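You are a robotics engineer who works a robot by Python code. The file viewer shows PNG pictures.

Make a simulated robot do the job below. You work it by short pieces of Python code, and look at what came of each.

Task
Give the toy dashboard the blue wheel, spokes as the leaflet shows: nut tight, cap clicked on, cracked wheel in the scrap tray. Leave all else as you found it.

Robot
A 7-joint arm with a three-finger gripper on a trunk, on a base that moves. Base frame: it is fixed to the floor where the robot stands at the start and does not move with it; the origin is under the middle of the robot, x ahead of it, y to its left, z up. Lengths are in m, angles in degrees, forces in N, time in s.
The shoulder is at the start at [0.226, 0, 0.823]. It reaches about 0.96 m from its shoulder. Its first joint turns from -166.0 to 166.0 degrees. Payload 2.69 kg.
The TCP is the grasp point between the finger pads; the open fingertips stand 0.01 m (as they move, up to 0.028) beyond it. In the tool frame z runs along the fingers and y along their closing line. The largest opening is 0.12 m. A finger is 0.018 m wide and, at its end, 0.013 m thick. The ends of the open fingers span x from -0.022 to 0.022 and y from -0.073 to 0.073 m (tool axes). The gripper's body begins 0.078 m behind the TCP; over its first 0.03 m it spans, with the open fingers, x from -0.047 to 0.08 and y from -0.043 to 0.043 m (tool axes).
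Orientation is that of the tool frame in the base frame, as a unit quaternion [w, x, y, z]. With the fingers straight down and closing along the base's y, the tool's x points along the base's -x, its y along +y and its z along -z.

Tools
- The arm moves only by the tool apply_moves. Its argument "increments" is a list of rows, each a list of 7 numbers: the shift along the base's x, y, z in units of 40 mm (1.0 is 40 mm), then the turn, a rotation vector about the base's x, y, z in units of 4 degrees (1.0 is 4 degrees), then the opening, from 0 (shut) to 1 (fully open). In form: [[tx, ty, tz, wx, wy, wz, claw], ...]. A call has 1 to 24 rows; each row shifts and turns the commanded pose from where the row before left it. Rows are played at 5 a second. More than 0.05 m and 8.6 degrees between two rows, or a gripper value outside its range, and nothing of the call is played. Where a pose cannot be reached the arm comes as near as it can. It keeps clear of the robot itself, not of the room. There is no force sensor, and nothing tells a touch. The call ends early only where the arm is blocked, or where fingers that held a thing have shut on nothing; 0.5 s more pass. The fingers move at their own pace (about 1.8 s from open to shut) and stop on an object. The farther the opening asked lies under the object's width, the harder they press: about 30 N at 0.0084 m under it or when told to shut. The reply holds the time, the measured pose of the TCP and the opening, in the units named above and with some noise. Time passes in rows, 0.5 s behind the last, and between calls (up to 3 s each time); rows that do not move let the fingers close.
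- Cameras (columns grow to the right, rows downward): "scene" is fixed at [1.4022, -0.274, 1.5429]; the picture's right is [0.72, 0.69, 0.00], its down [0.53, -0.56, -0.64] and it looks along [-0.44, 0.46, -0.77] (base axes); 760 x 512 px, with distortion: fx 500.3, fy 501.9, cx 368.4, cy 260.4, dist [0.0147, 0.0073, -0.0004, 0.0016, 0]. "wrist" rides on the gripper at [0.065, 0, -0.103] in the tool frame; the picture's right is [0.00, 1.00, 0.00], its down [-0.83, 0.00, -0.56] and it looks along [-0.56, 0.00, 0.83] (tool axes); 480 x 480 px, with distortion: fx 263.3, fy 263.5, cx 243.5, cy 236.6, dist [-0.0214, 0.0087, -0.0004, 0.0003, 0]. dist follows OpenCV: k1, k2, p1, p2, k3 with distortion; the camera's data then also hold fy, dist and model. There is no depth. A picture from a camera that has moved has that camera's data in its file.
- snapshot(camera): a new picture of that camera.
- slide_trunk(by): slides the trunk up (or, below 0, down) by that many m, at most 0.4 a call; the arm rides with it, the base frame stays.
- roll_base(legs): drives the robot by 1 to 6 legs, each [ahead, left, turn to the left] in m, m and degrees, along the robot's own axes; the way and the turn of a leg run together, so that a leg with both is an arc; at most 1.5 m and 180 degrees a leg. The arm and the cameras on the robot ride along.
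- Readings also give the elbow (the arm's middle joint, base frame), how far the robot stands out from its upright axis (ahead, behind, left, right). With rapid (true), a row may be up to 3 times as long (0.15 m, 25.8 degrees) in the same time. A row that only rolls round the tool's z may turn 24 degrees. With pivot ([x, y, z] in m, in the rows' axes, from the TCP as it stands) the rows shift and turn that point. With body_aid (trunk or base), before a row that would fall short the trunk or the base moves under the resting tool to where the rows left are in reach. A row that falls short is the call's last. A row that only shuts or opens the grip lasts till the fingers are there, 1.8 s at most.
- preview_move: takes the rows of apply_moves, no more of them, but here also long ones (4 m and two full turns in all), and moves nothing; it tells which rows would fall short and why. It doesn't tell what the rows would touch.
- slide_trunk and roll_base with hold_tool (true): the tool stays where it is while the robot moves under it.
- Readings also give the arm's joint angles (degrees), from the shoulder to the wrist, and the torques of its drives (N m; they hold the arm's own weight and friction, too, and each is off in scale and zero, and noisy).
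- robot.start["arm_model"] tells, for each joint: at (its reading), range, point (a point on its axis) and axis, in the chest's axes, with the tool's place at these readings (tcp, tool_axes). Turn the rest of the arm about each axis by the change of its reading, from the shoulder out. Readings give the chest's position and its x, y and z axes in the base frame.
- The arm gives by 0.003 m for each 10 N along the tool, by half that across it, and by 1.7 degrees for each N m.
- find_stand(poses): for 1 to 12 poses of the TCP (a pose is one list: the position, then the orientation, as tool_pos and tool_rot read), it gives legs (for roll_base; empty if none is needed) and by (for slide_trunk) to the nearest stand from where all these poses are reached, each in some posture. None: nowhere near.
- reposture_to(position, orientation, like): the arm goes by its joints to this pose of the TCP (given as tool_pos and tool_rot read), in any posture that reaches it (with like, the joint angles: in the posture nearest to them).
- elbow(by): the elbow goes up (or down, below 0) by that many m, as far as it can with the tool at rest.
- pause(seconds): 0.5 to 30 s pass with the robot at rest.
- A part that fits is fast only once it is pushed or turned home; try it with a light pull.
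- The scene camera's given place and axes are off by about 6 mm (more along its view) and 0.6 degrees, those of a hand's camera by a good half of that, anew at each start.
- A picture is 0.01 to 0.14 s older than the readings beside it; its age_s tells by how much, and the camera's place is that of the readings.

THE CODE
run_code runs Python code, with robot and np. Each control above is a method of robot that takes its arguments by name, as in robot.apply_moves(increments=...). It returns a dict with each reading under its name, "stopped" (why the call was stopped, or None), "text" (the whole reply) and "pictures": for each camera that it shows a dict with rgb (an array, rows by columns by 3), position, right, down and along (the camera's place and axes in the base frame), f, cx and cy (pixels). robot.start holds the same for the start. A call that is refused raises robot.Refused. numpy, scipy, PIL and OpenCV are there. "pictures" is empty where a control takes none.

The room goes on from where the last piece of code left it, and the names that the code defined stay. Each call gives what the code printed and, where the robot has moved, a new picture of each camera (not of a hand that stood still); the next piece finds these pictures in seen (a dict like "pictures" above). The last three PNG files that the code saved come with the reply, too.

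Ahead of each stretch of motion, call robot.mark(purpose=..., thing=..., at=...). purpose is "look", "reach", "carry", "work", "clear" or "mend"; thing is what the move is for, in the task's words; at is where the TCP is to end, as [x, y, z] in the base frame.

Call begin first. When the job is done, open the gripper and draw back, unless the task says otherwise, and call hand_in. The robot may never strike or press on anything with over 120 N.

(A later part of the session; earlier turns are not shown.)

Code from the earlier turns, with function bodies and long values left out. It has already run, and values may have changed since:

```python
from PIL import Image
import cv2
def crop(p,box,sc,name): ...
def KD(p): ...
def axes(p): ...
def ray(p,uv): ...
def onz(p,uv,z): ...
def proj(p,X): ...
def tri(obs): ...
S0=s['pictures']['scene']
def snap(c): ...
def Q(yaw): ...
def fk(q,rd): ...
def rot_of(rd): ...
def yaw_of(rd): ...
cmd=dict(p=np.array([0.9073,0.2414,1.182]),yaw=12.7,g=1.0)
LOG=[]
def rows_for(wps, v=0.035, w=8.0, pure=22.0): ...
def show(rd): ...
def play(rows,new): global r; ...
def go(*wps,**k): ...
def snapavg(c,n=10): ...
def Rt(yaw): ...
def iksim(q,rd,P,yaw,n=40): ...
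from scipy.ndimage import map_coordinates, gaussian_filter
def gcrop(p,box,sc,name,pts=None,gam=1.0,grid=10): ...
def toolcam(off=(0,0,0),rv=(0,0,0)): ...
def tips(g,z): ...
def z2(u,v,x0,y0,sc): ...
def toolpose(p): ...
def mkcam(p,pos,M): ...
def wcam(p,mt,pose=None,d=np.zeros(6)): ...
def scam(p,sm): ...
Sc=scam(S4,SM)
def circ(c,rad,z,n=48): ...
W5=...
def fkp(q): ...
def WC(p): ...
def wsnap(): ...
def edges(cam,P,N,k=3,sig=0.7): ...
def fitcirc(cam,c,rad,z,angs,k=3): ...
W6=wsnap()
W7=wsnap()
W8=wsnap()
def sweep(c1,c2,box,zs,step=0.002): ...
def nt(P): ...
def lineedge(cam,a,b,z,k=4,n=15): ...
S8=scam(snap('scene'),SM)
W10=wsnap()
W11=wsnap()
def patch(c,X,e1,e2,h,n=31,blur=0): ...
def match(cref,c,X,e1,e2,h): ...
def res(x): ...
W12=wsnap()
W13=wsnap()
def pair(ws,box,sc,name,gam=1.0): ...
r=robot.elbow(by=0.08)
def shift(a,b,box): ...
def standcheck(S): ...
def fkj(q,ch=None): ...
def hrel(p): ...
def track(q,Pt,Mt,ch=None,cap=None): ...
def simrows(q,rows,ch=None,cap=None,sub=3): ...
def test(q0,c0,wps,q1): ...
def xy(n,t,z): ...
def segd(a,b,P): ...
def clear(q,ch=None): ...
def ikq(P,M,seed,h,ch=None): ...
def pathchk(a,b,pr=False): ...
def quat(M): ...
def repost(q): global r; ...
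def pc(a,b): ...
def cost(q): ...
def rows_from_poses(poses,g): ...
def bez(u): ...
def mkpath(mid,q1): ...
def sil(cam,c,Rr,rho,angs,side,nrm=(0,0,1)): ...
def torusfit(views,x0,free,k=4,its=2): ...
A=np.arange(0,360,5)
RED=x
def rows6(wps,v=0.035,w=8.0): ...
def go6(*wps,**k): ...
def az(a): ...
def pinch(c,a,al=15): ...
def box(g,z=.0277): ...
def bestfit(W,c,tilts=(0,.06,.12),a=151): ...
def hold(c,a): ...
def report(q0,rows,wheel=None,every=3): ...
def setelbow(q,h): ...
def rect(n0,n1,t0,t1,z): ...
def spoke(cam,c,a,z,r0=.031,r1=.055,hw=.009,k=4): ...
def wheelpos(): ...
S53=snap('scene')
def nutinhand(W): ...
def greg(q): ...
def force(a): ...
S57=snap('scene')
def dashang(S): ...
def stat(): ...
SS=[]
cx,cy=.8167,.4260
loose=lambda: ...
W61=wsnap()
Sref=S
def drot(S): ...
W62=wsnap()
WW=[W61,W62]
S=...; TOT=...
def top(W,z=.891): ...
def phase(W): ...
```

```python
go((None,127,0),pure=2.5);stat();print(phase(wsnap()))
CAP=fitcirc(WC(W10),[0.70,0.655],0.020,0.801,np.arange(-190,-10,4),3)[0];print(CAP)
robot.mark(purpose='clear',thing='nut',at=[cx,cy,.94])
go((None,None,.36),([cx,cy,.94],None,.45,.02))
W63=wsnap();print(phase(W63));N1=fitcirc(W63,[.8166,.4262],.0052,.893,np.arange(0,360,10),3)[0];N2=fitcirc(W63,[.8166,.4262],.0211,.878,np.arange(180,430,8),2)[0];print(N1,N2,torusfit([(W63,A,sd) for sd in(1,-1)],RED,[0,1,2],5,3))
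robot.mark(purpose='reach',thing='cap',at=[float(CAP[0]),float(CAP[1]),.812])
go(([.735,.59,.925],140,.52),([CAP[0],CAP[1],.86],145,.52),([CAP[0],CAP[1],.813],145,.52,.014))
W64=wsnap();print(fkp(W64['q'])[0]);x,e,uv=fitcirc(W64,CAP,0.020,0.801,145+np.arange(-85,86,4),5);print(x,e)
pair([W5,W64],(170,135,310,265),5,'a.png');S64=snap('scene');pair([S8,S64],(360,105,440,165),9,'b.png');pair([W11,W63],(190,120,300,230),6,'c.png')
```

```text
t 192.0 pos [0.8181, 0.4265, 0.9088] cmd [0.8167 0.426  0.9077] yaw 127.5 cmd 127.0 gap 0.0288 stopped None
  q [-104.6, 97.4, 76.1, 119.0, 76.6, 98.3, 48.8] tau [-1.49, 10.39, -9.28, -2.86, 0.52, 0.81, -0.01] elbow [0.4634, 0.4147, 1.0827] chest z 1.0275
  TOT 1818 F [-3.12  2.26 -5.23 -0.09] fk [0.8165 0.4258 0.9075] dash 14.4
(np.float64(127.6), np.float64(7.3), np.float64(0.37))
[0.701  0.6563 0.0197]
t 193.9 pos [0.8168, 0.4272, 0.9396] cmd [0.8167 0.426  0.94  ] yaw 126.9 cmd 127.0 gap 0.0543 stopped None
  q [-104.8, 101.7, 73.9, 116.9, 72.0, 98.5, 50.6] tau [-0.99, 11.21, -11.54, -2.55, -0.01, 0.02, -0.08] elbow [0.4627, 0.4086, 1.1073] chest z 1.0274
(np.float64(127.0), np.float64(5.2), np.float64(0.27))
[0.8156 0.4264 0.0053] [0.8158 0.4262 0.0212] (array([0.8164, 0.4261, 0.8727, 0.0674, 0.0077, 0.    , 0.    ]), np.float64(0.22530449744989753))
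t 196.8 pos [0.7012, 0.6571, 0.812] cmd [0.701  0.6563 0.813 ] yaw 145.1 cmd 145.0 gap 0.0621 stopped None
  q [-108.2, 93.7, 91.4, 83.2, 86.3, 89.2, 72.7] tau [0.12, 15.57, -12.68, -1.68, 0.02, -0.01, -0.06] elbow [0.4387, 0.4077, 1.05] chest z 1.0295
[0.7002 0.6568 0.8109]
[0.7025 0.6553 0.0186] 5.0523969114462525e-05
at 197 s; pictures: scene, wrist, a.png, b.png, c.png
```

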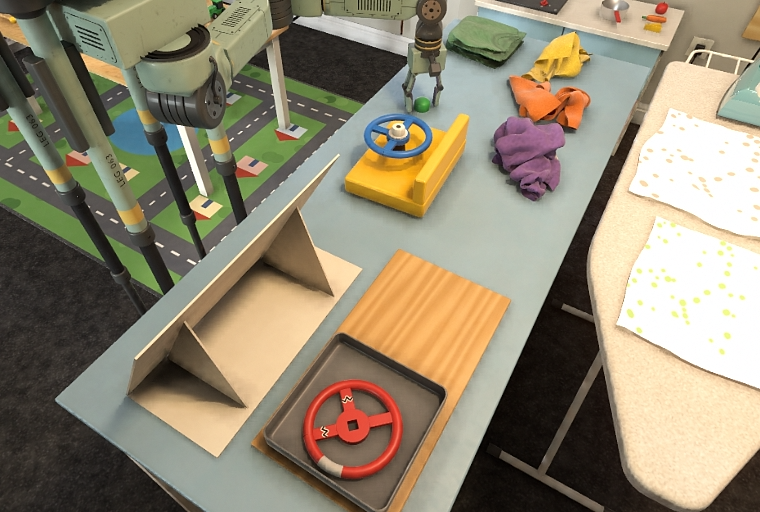

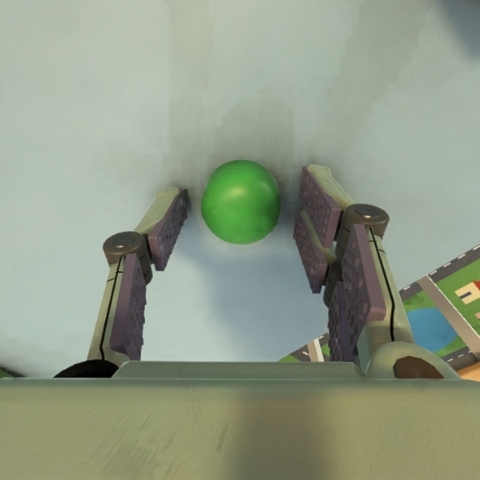

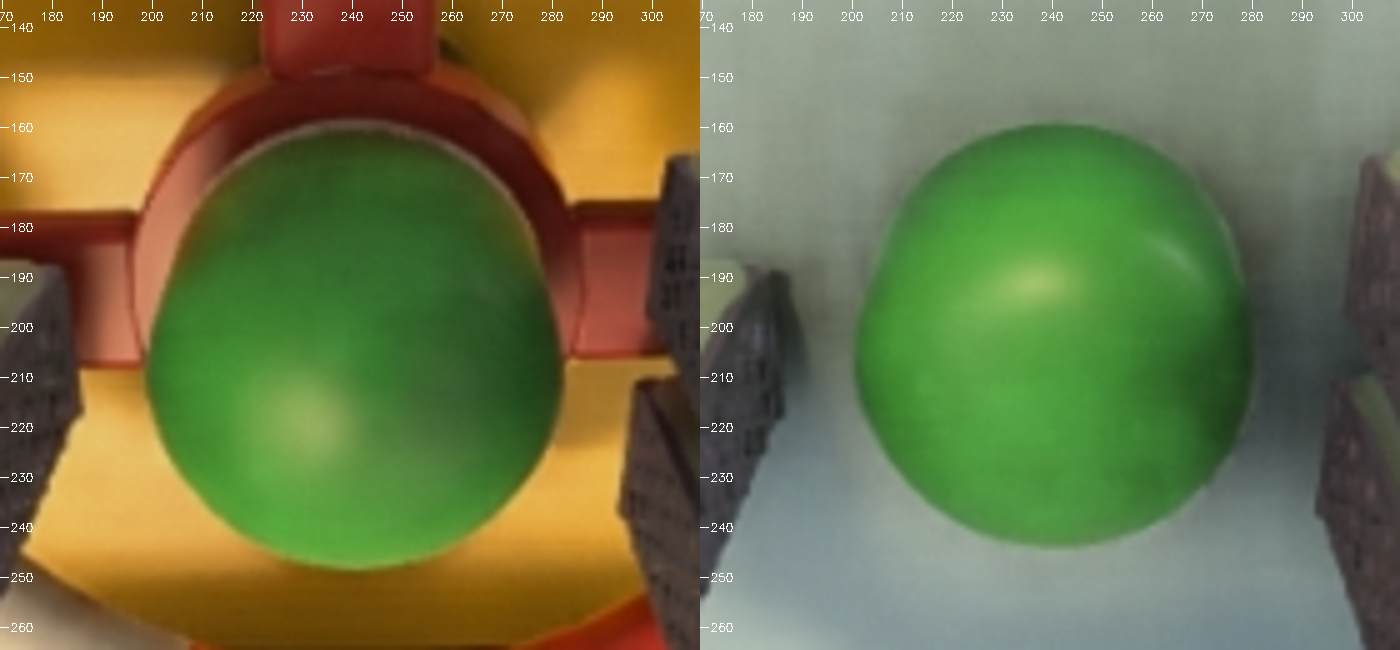

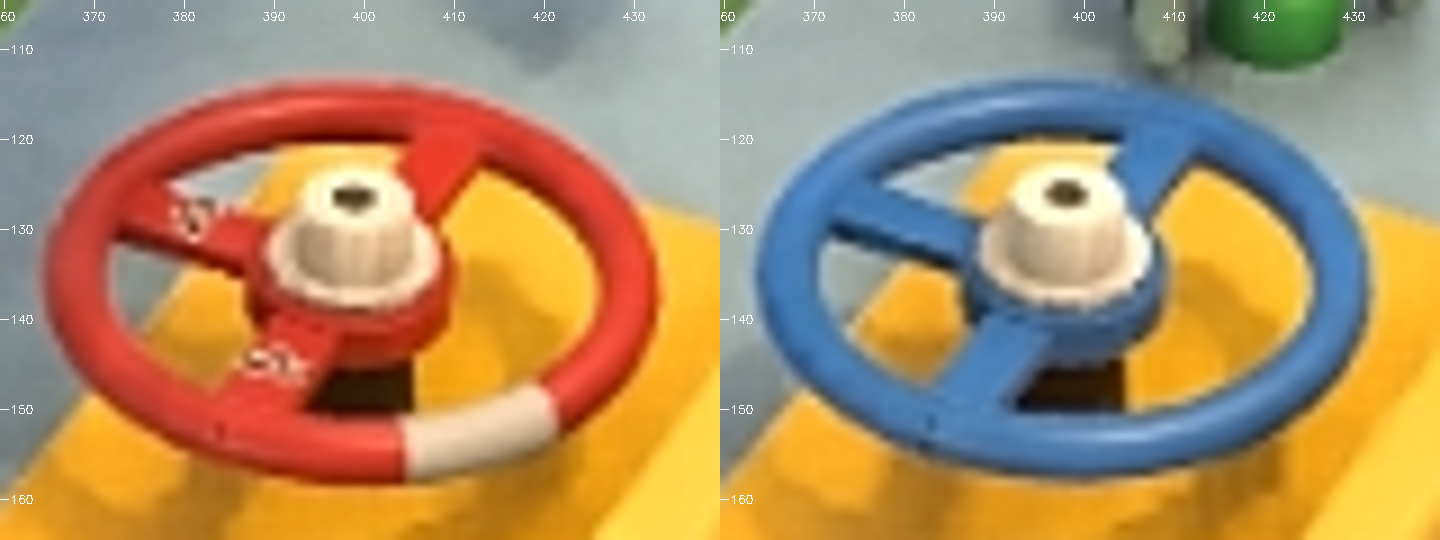

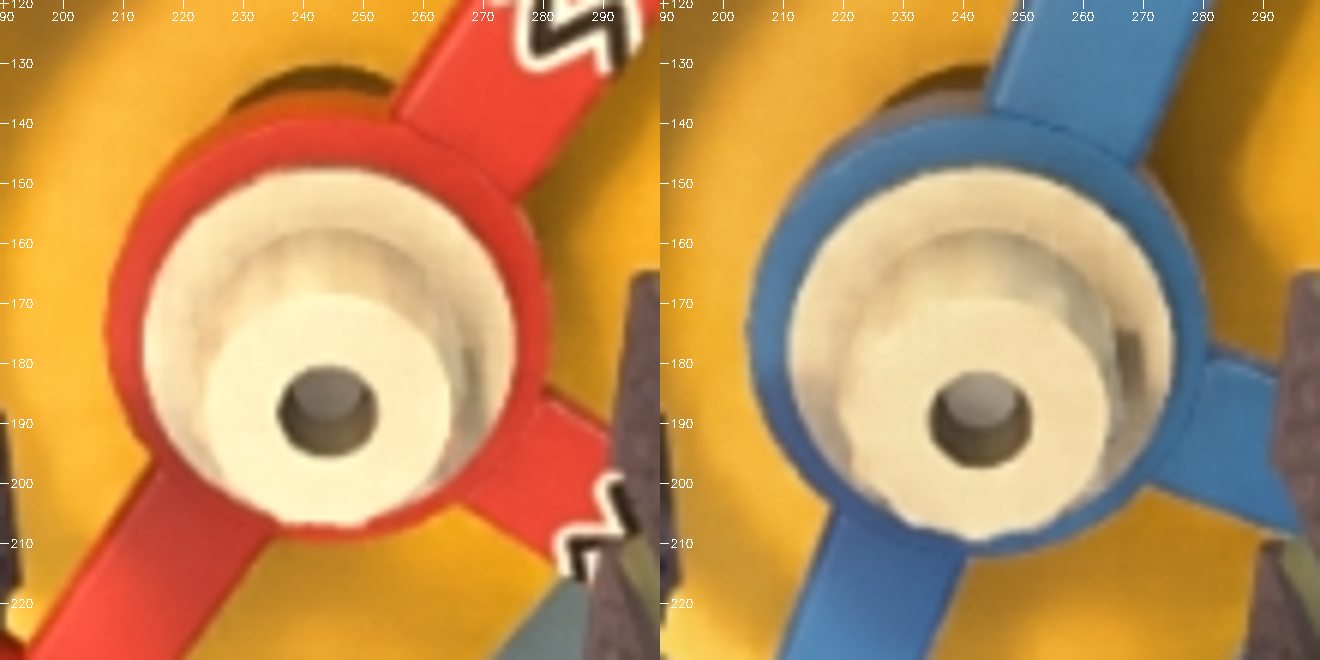

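```python
go(([CAP[0],CAP[1],.8095],145,.42,.004),(None,None,0))
W65=wsnap();print(fkp(W65['q'])[0],force(r))
def capinhand(W):
    W=WC(W);Pt,Mt=fkp(W['q']);y=np.degrees(np.arctan2(-Mt[1,0],-Mt[0,0]));z=Pt[2]-.011;c=Pt
    for it in range(3):
        x=fitcirc(W,c,.02,z,y+np.arange(-80,81,4),4)[0];o=W['position'];k=.02/x[2];X=o+(np.r_[x[:2],z]-o)*k;c=X;z=X[2]
    return Mt.T@(X-Pt)
print(capinhand(W6),capinhand(W8),capinhand(W65))
robot.mark(purpose='carry',thing='cap',at=[cx,cy,.908])
if .038<r['finger_gap']<.045:
    go(([CAP[0],CAP[1]-.003,.86],145,0,.026),([.735,.585,.94],145,0),([.8168,.4262,.945],145,0),([.8168,.4262,.930],145,0,.006))
    W66=wsnap();Pt,Mt=fkp(W66['q']);ch=capinhand(W66);print(Pt,ch,Pt+Mt@ch,torusfit([(W66,A,sd) for sd in(1,-1)],RED,[0,1,2],5,3))
    Pt,Mt=fkp(W6['q']);print('ref',Pt,Pt+Mt@capinhand(W6),torusfit([(WC(W6),A,sd) for sd in(1,-1)],RED,[0,1,2],5,3))
    pair([W7,W66],(170,125,310,265),5,'a.png');gcrop(snap('scene'),(375,95,425,153),16,'b.png')
```

```text
t 198.0 pos [0.7001, 0.6579, 0.809] cmd [0.701  0.6563 0.8095] yaw 145.1 cmd 145.0 gap 0.0411 stopped None
  q [-108.2, 93.5, 91.6, 83.3, 86.5, 89.0, 72.7] tau [-0.26, 15.67, -12.42, -1.42, 0.11, -0.03, -0.1] elbow [0.4394, 0.4081, 1.0476] chest z 1.0295
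[0.7004 0.6565 0.808 ] [ 0.06  0.29 -1.22  0.01]
[-0.0026  0.      0.0159] [-0.002   0.0001  0.0153] [0.0014 0.0005 0.0112]
t 201.6 pos [0.8158, 0.4268, 0.9281] cmd [0.8168 0.4262 0.93  ] yaw 145.1 cmd 145.0 gap 0.0411 stopped None
  q [-106.2, 106.3, 78.2, 117.8, 70.1, 92.7, 33.9] tau [-0.12, 10.65, -11.54, -3.34, 0.13, -0.16, -0.09] elbow [0.4574, 0.4014, 1.1362] chest z 1.0295
[0.8154 0.4261 0.9275] [-0.001   0.0003  0.0144] [0.8143 0.4264 0.9131] (array([0.8162, 0.4262, 0.8706, 0.0674, 0.0077, 0.    , 0.    ]), np.float64(0.2059202965869802))
ref [0.8209 0.4264 0.9076] [0.8235 0.427  0.8917] (array([0.819 , 0.4259, 0.8711, 0.0674, 0.0077, 0.    , 0.    ]), np.float64(0.26242146687410345))
at 202 s; pictures: scene, wrist, a.png, b.png
```

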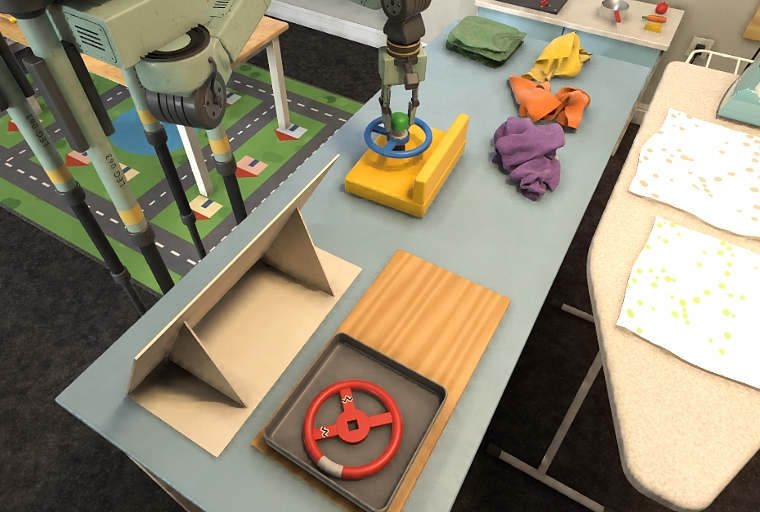

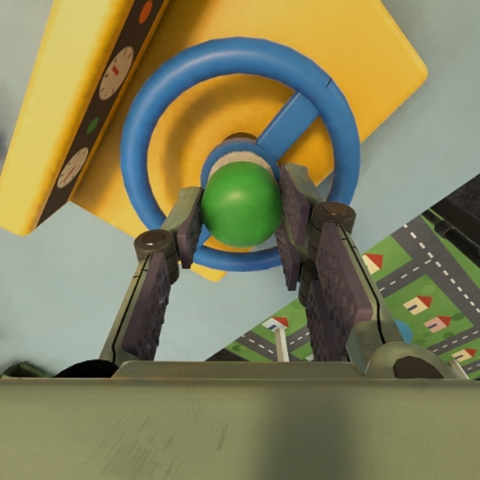

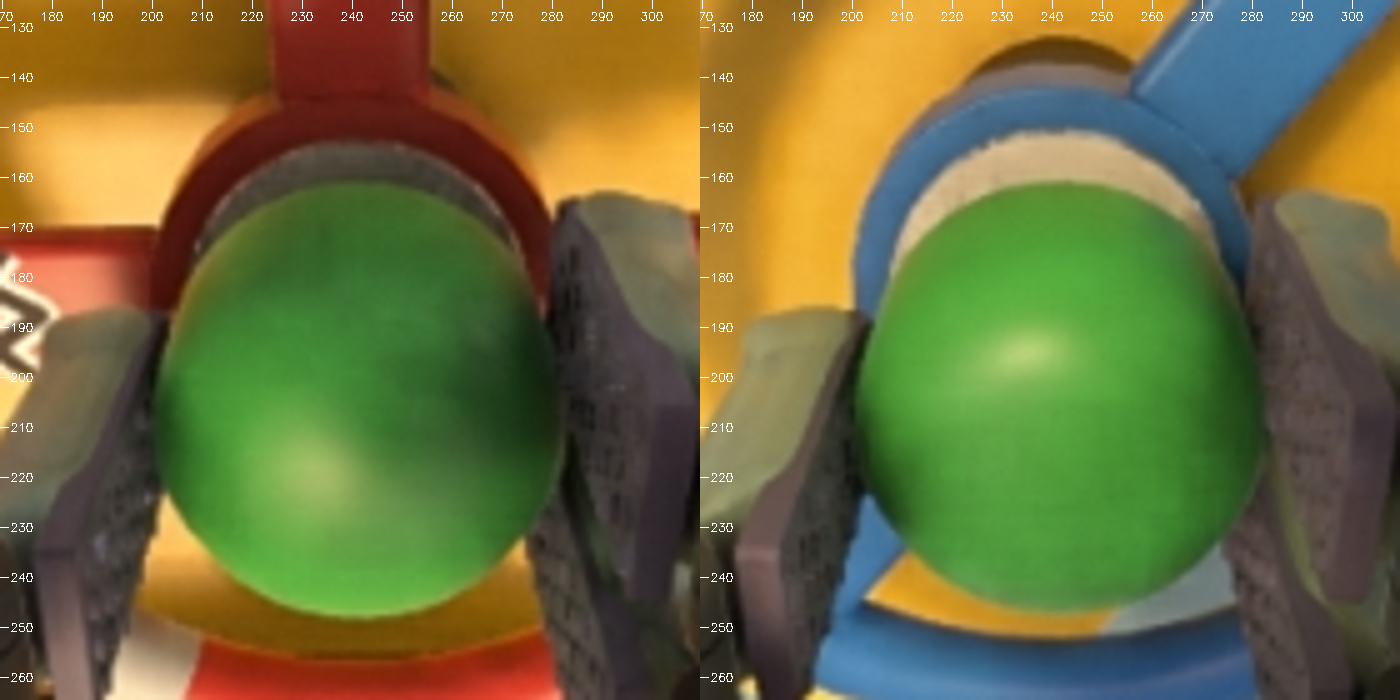

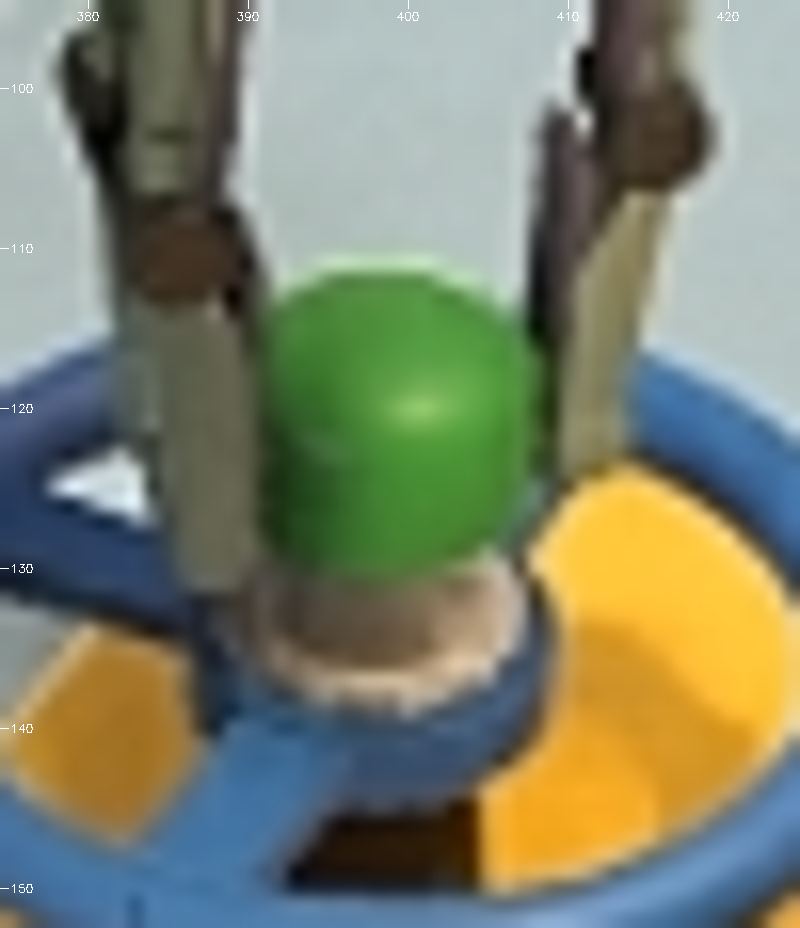

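```python
px,py=.8164,.4267
robot.mark(purpose='work',thing='cap',at=[px,py,.905])
go(([px,py,.912],145,0,.0045));print(force(r),fkp(r['joint angles'])[0])
if force(r)[2]>-20:
    go(([px,py,.905],145,0,.0025));print(force(r),fkp(r['joint angles'])[0])
W67=wsnap();print(torusfit([(W67,A,sd) for sd in(1,-1)],RED,[0,1,2],5,3))
pair([W6,W67],(170,125,310,265),5,'a.png');S67=snap('scene');pair([S0,S67],(375,100,425,163),14,'b.png')
```

```text
t 203.0 pos [0.8156, 0.4286, 0.9107] cmd [0.8164 0.4267 0.912 ] yaw 145.2 cmd 145.0 gap 0.0411 stopped None
  q [-106.1, 105.1, 80.1, 118.6, 72.0, 91.3, 33.6] tau [1.27, 10.18, -11.93, -2.46, -0.22, -0.98, -0.13] elbow [0.457, 0.4017, 1.1279] chest z 1.0295
[ 3.81 -2.01 -0.79  0.03] [0.8162 0.4271 0.9103]
t 203.8 pos [0.816, 0.4288, 0.9089] cmd [0.8164 0.4267 0.905 ] yaw 145.1 cmd 145.0 gap 0.0411 stopped None
  q [-106.3, 104.8, 80.4, 118.8, 72.4, 91.0, 33.5] tau [1.58, 8.67, -7.01, -1.23, -0.05, -1.25, -0.08] elbow [0.4548, 0.4012, 1.1267] chest z 1.0266
[  4.9   -1.07 -15.03  -0.02] [0.8155 0.4278 0.907 ]
(array([0.8167, 0.4269, 0.8699, 0.0674, 0.0077, 0.    , 0.    ]), np.float64(0.24760572195669187))
at 204 s; pictures: scene, wrist, a.png, b.png
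```

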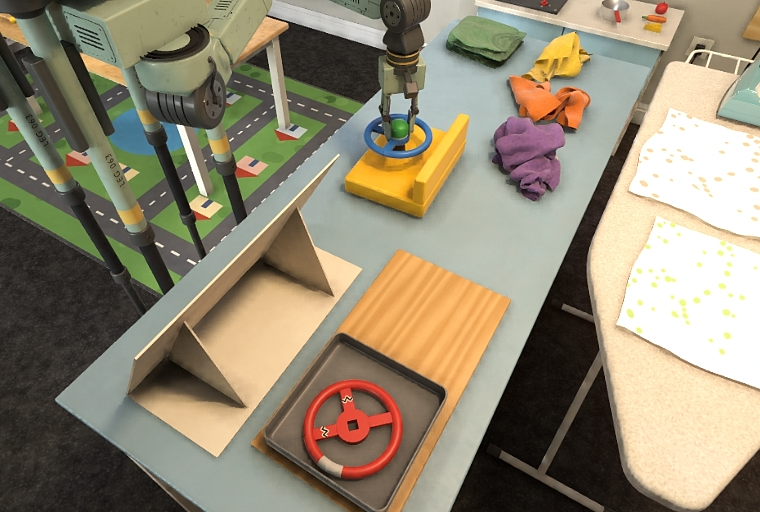

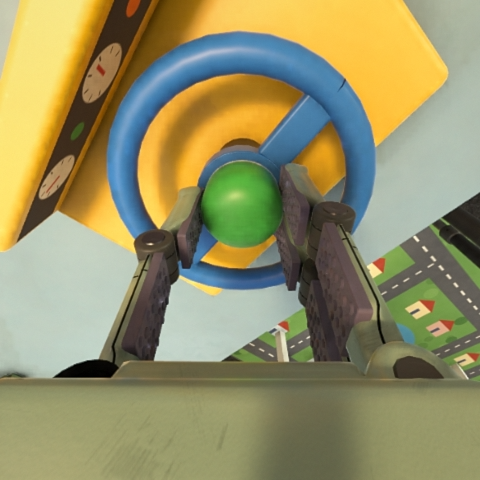

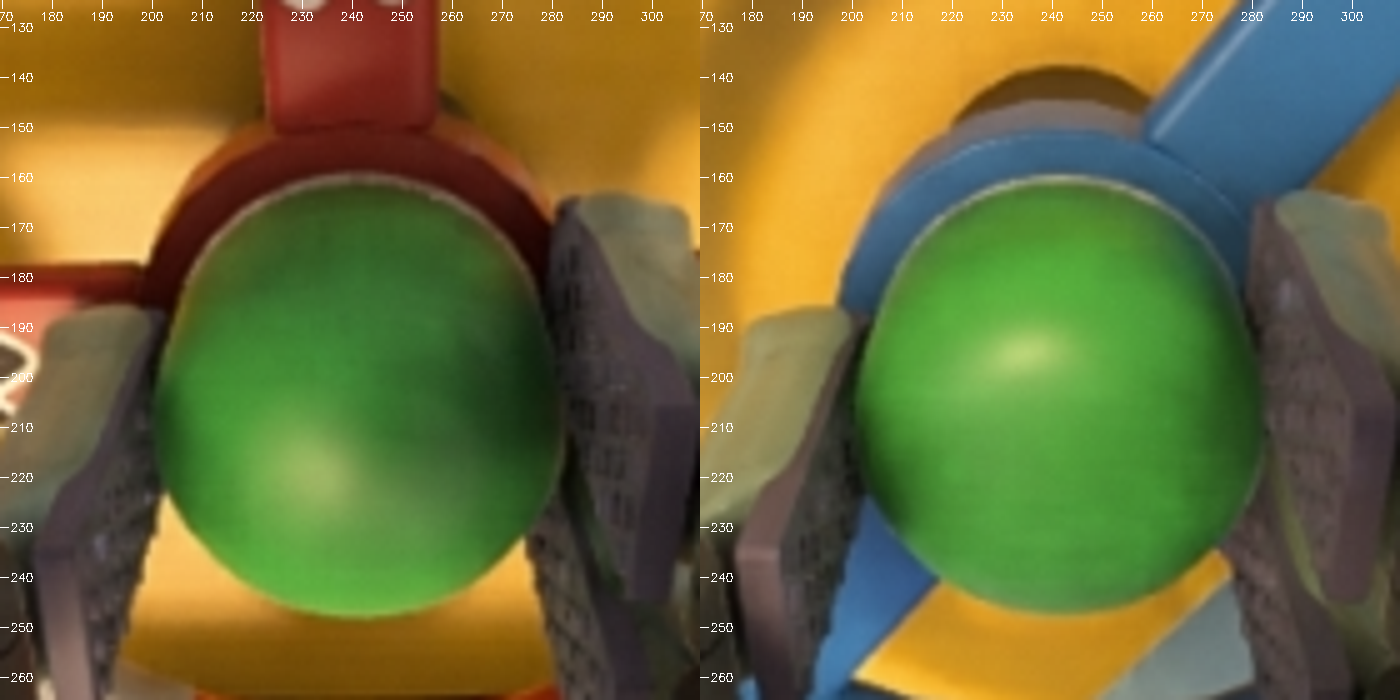

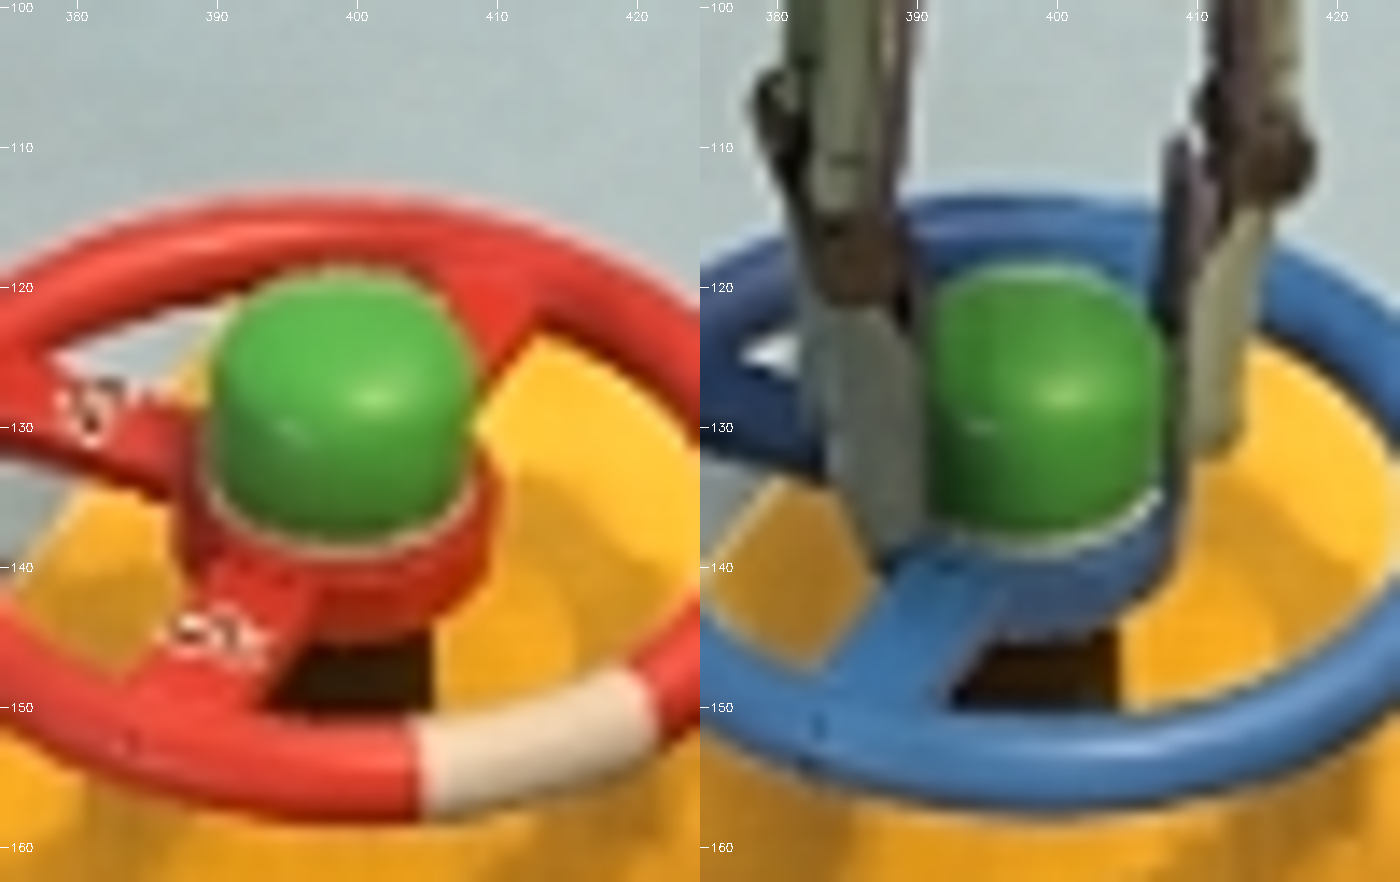

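```python
px-=.0005
go(([px,py,.903],145,0));print(force(r),fkp(r['joint angles'])[0]);W68=wsnap()
def wheelrel(W):
    Pt,Mt=fkp(W['q']);x=torusfit([(W,A,sd) for sd in(1,-1)],RED,[0,1,2],5,3)[0];return (Mt.T@(x[:3]-Pt)*1e3).round(2)
print(wheelrel(W67),wheelrel(W68))
robot.mark(purpose='work',thing='cap',at=[px,py,.9095])
go(([px,py,.9075],145,0,.0025),([px,py,.9092],145,0,.0006));print(force(r),fkp(r['joint angles'])[0]);W69=wsnap();print(wheelrel(W69))
pair([W68,W69],(200,135,285,200),8,'a.png')
```

```text
t 204.2 pos [0.816, 0.4288, 0.9088] cmd [0.8159 0.4267 0.903 ] yaw 145.1 cmd 145.0 gap 0.0411 stopped None
  q [-106.3, 104.8, 80.4, 118.9, 72.5, 91.0, 33.5] tau [1.14, 7.75, -4.36, -0.96, -0.04, -0.95, -0.13] elbow [0.4548, 0.4012, 1.1267] chest z 1.0266
[  3.75  -0.44 -21.61   0.03] [0.8154 0.4276 0.9068]
[ 1.52  0.01 37.12] [ 1.89 -0.12 36.51]
t 205.4 pos [0.816, 0.4288, 0.9088] cmd [0.8159 0.4267 0.9092] yaw 145.1 cmd 145.0 gap 0.0411 stopped None
  q [-106.4, 104.9, 80.2, 118.9, 72.3, 91.0, 33.6] tau [1.35, 10.83, -10.41, -2.64, -0.06, -0.51, -0.11] elbow [0.4577, 0.4026, 1.1262] chest z 1.0262
[ 2.44 -1.17 -3.72  0.01] [0.8153 0.4274 0.9084]
[ 1.85 -0.13 36.46]
at 205 s; pictures: scene, wrist, a.png
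```

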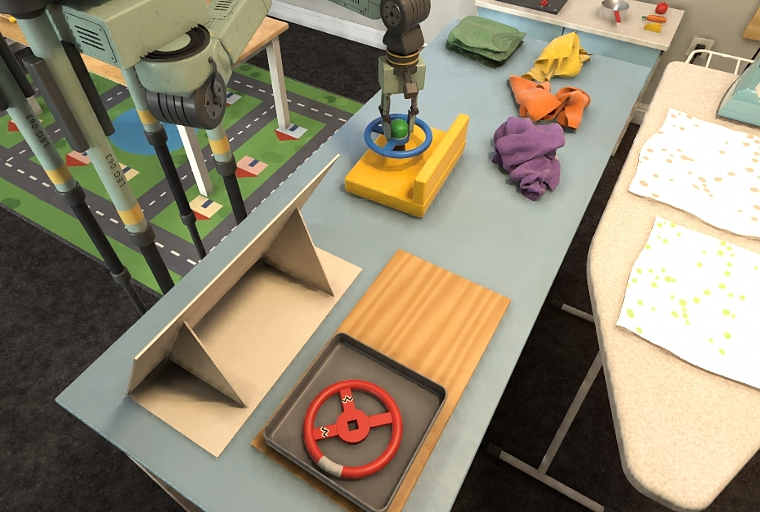

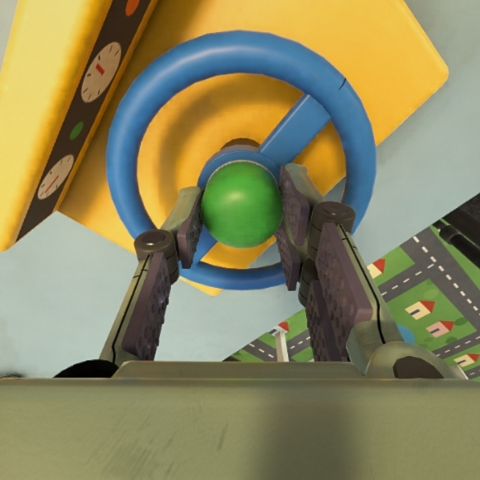

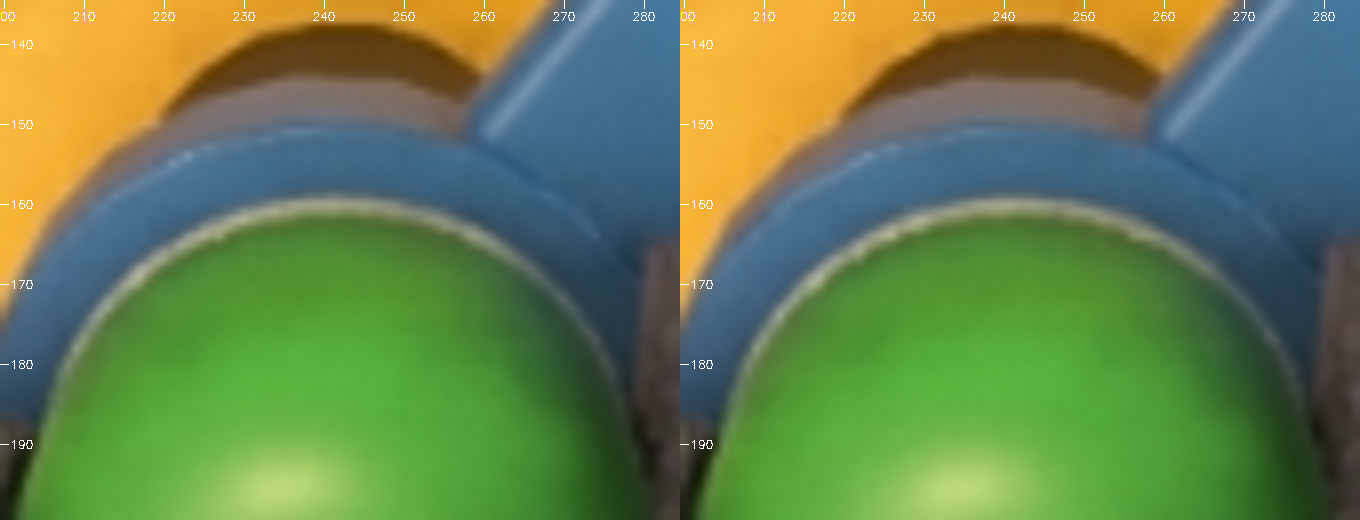

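```python
go(([px,py,.9113],145,0,.0007));print(force(r),fkp(r['joint angles'])[0]);W70=wsnap();print(wheelrel(W70))
print([(a['time'],force(a)[2]) for a in LOG if a['time'] in(193.9,201.6,203.0)])
pair([W69,W70],(200,135,285,200),8,'a.png')
```

```text
t 206.1 pos [0.8161, 0.4288, 0.9089] cmd [0.8159 0.4267 0.9113] yaw 145.1 cmd 145.0 gap 0.0411 stopped None
  q [-106.4, 104.9, 80.2, 118.9, 72.3, 91.1, 33.5] tau [1.0, 11.3, -13.49, -3.18, -0.48, -0.51, -0.02] elbow [0.455, 0.3985, 1.1247] chest z 1.0262
[ 1.99 -2.2   4.95 -0.07] [0.8149 0.4274 0.9084]
[ 1.85 -0.12 36.51]
[(193.9, np.float64(0.4)), (201.6, np.float64(0.26)), (203.0, np.float64(-0.79))]
at 206 s; pictures: scene, wrist, a.png
```

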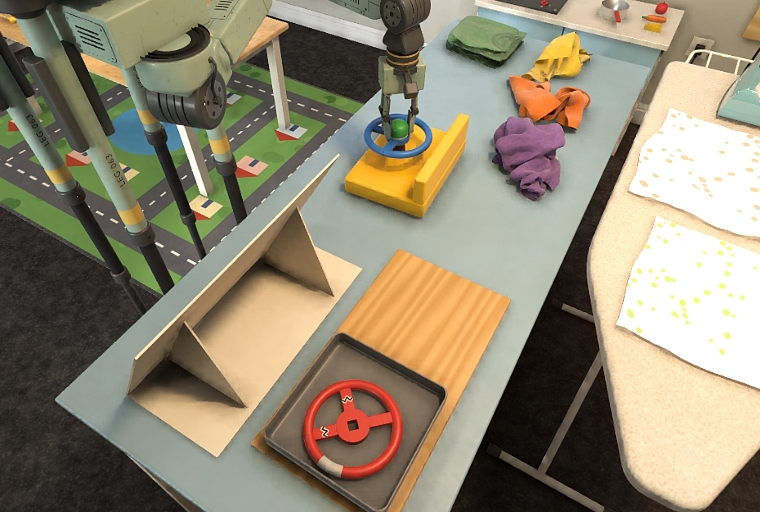

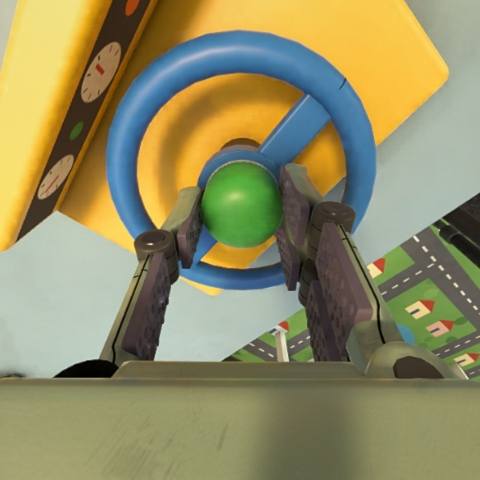

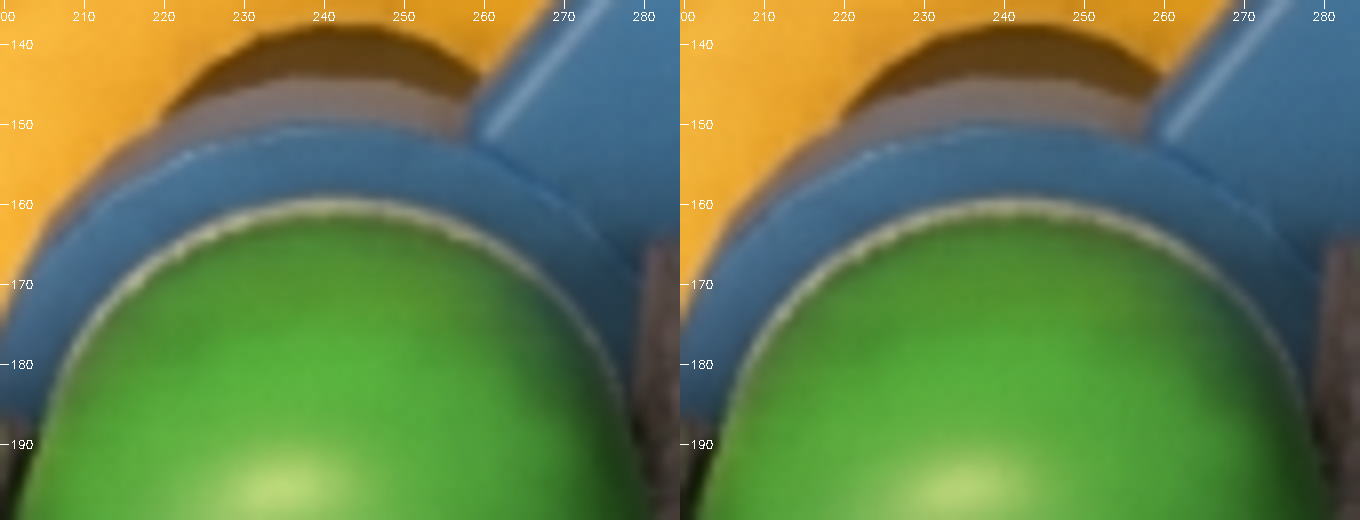

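```python
robot.mark(purpose='clear',thing='cap',at=[.79,.44,1.04])
go(([px,py,.9085],145,0),(None,None,.55),([px,py,.96],None,.7,.026),([.79,.44,1.04],None,1.0,.025))
W71=wsnap();S71=snap('scene')
x,e=torusfit([(W71,A,sd) for sd in(1,-1)],RED,[0,1,2],4,3);print(x,[spoke(W71,x,a,x[2]+.002,k=2) for a in(196,106,286)],'dash turn',drot(S71)-drot(S0))
for n,b in dict(stand=(200,440,235,468),standtop=(122,345,150,375),dash=(405,195,435,225),tray=(425,375,455,410),board=(490,285,520,315),purple=(490,115,570,200),orange=(505,72,595,130)).items():
    try: print(n,shift(S0,S71,b))
    except Exception: print(n,'x')
pair([S0,S71],(335,100,475,225),5,'a.png')
```

```text
t 208.6 pos [0.7899, 0.4399, 1.0404] cmd [0.79 0.44 1.04] yaw 145.1 cmd 145.0 gap 0.12 stopped None
  q [-108.5, 110.6, 65.9, 108.5, 61.7, 104.6, 39.5] tau [0.36, 10.35, -10.69, -4.15, 0.14, 0.0, -0.11] elbow [0.4497, 0.3843, 1.1714] chest z 1.0282
[0.8163 0.4262 0.8723 0.0674 0.0077 0.     0.    ] [(np.float64(196.8), np.float64(196.81), 0.018), (np.float64(106.36), np.float64(106.64), 0.0178), (np.float64(286.54), np.float64(286.68), 0.0179)] dash turn -0.5
stand (array([-0.08,  0.15], dtype=float32), 0.972)
standtop (array([-0.09,  0.32], dtype=float32), 0.977)
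dash (array([-1.43, -0.12], dtype=float32), 0.927)
tray (array([ 0.3 , -0.93], dtype=float32), 0.981)
board (array([-0.05,  0.27], dtype=float32), 0.733)
purple (array([-0.02, -0.05], dtype=float32), 0.999)
orange (array([-0.  , -0.02], dtype=float32), 0.998)
at 209 s; pictures: scene, wrist, a.png
```

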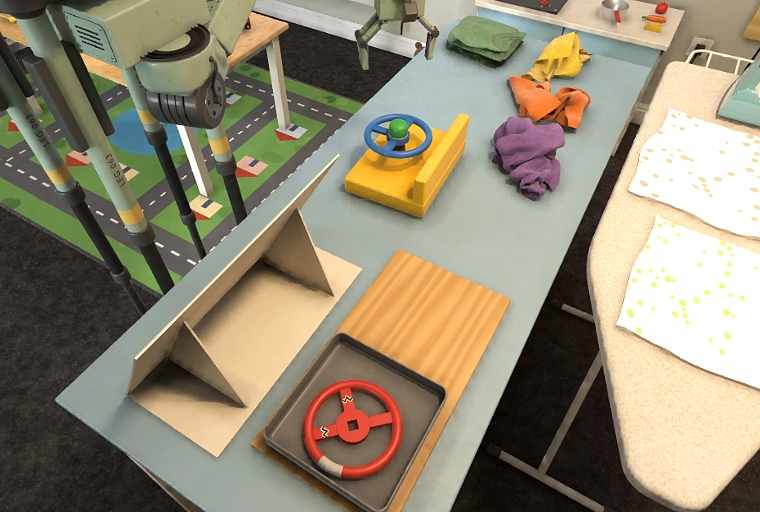

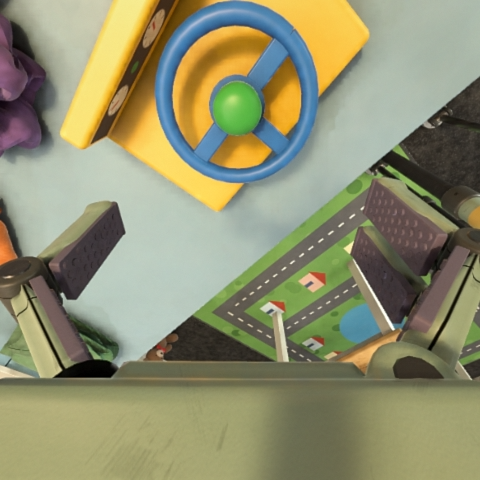

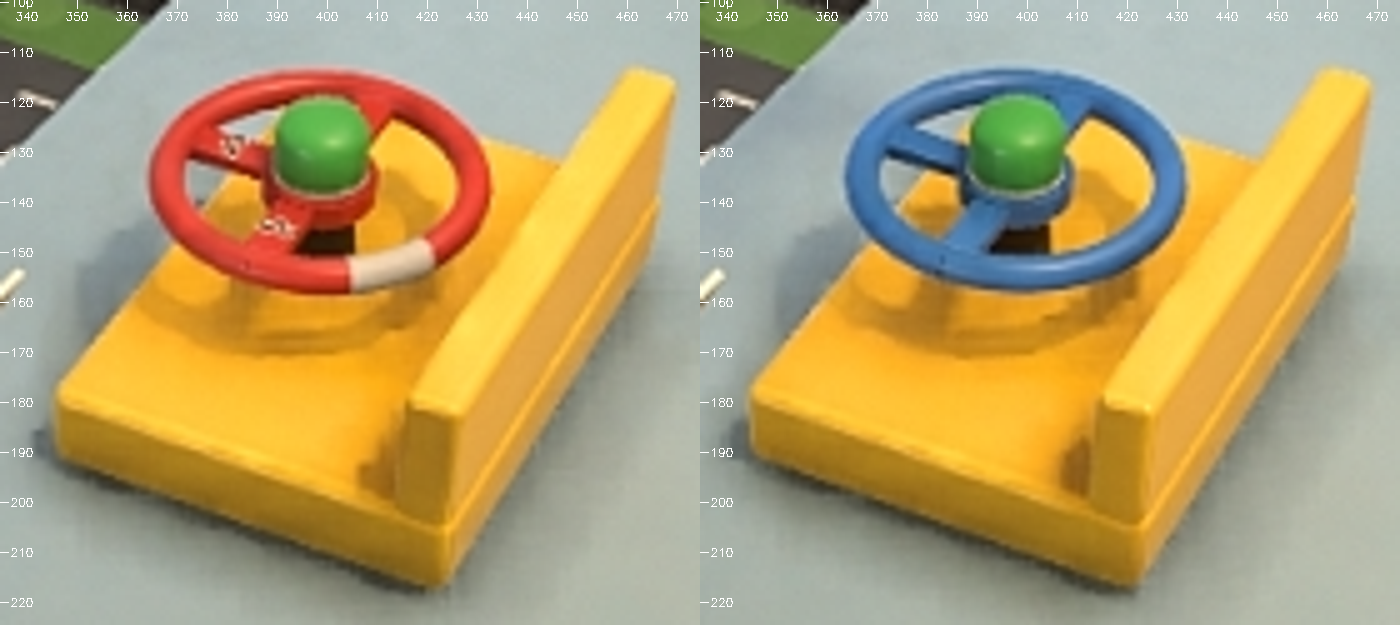

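Request:
hand_in()

```text
Handed in.
```

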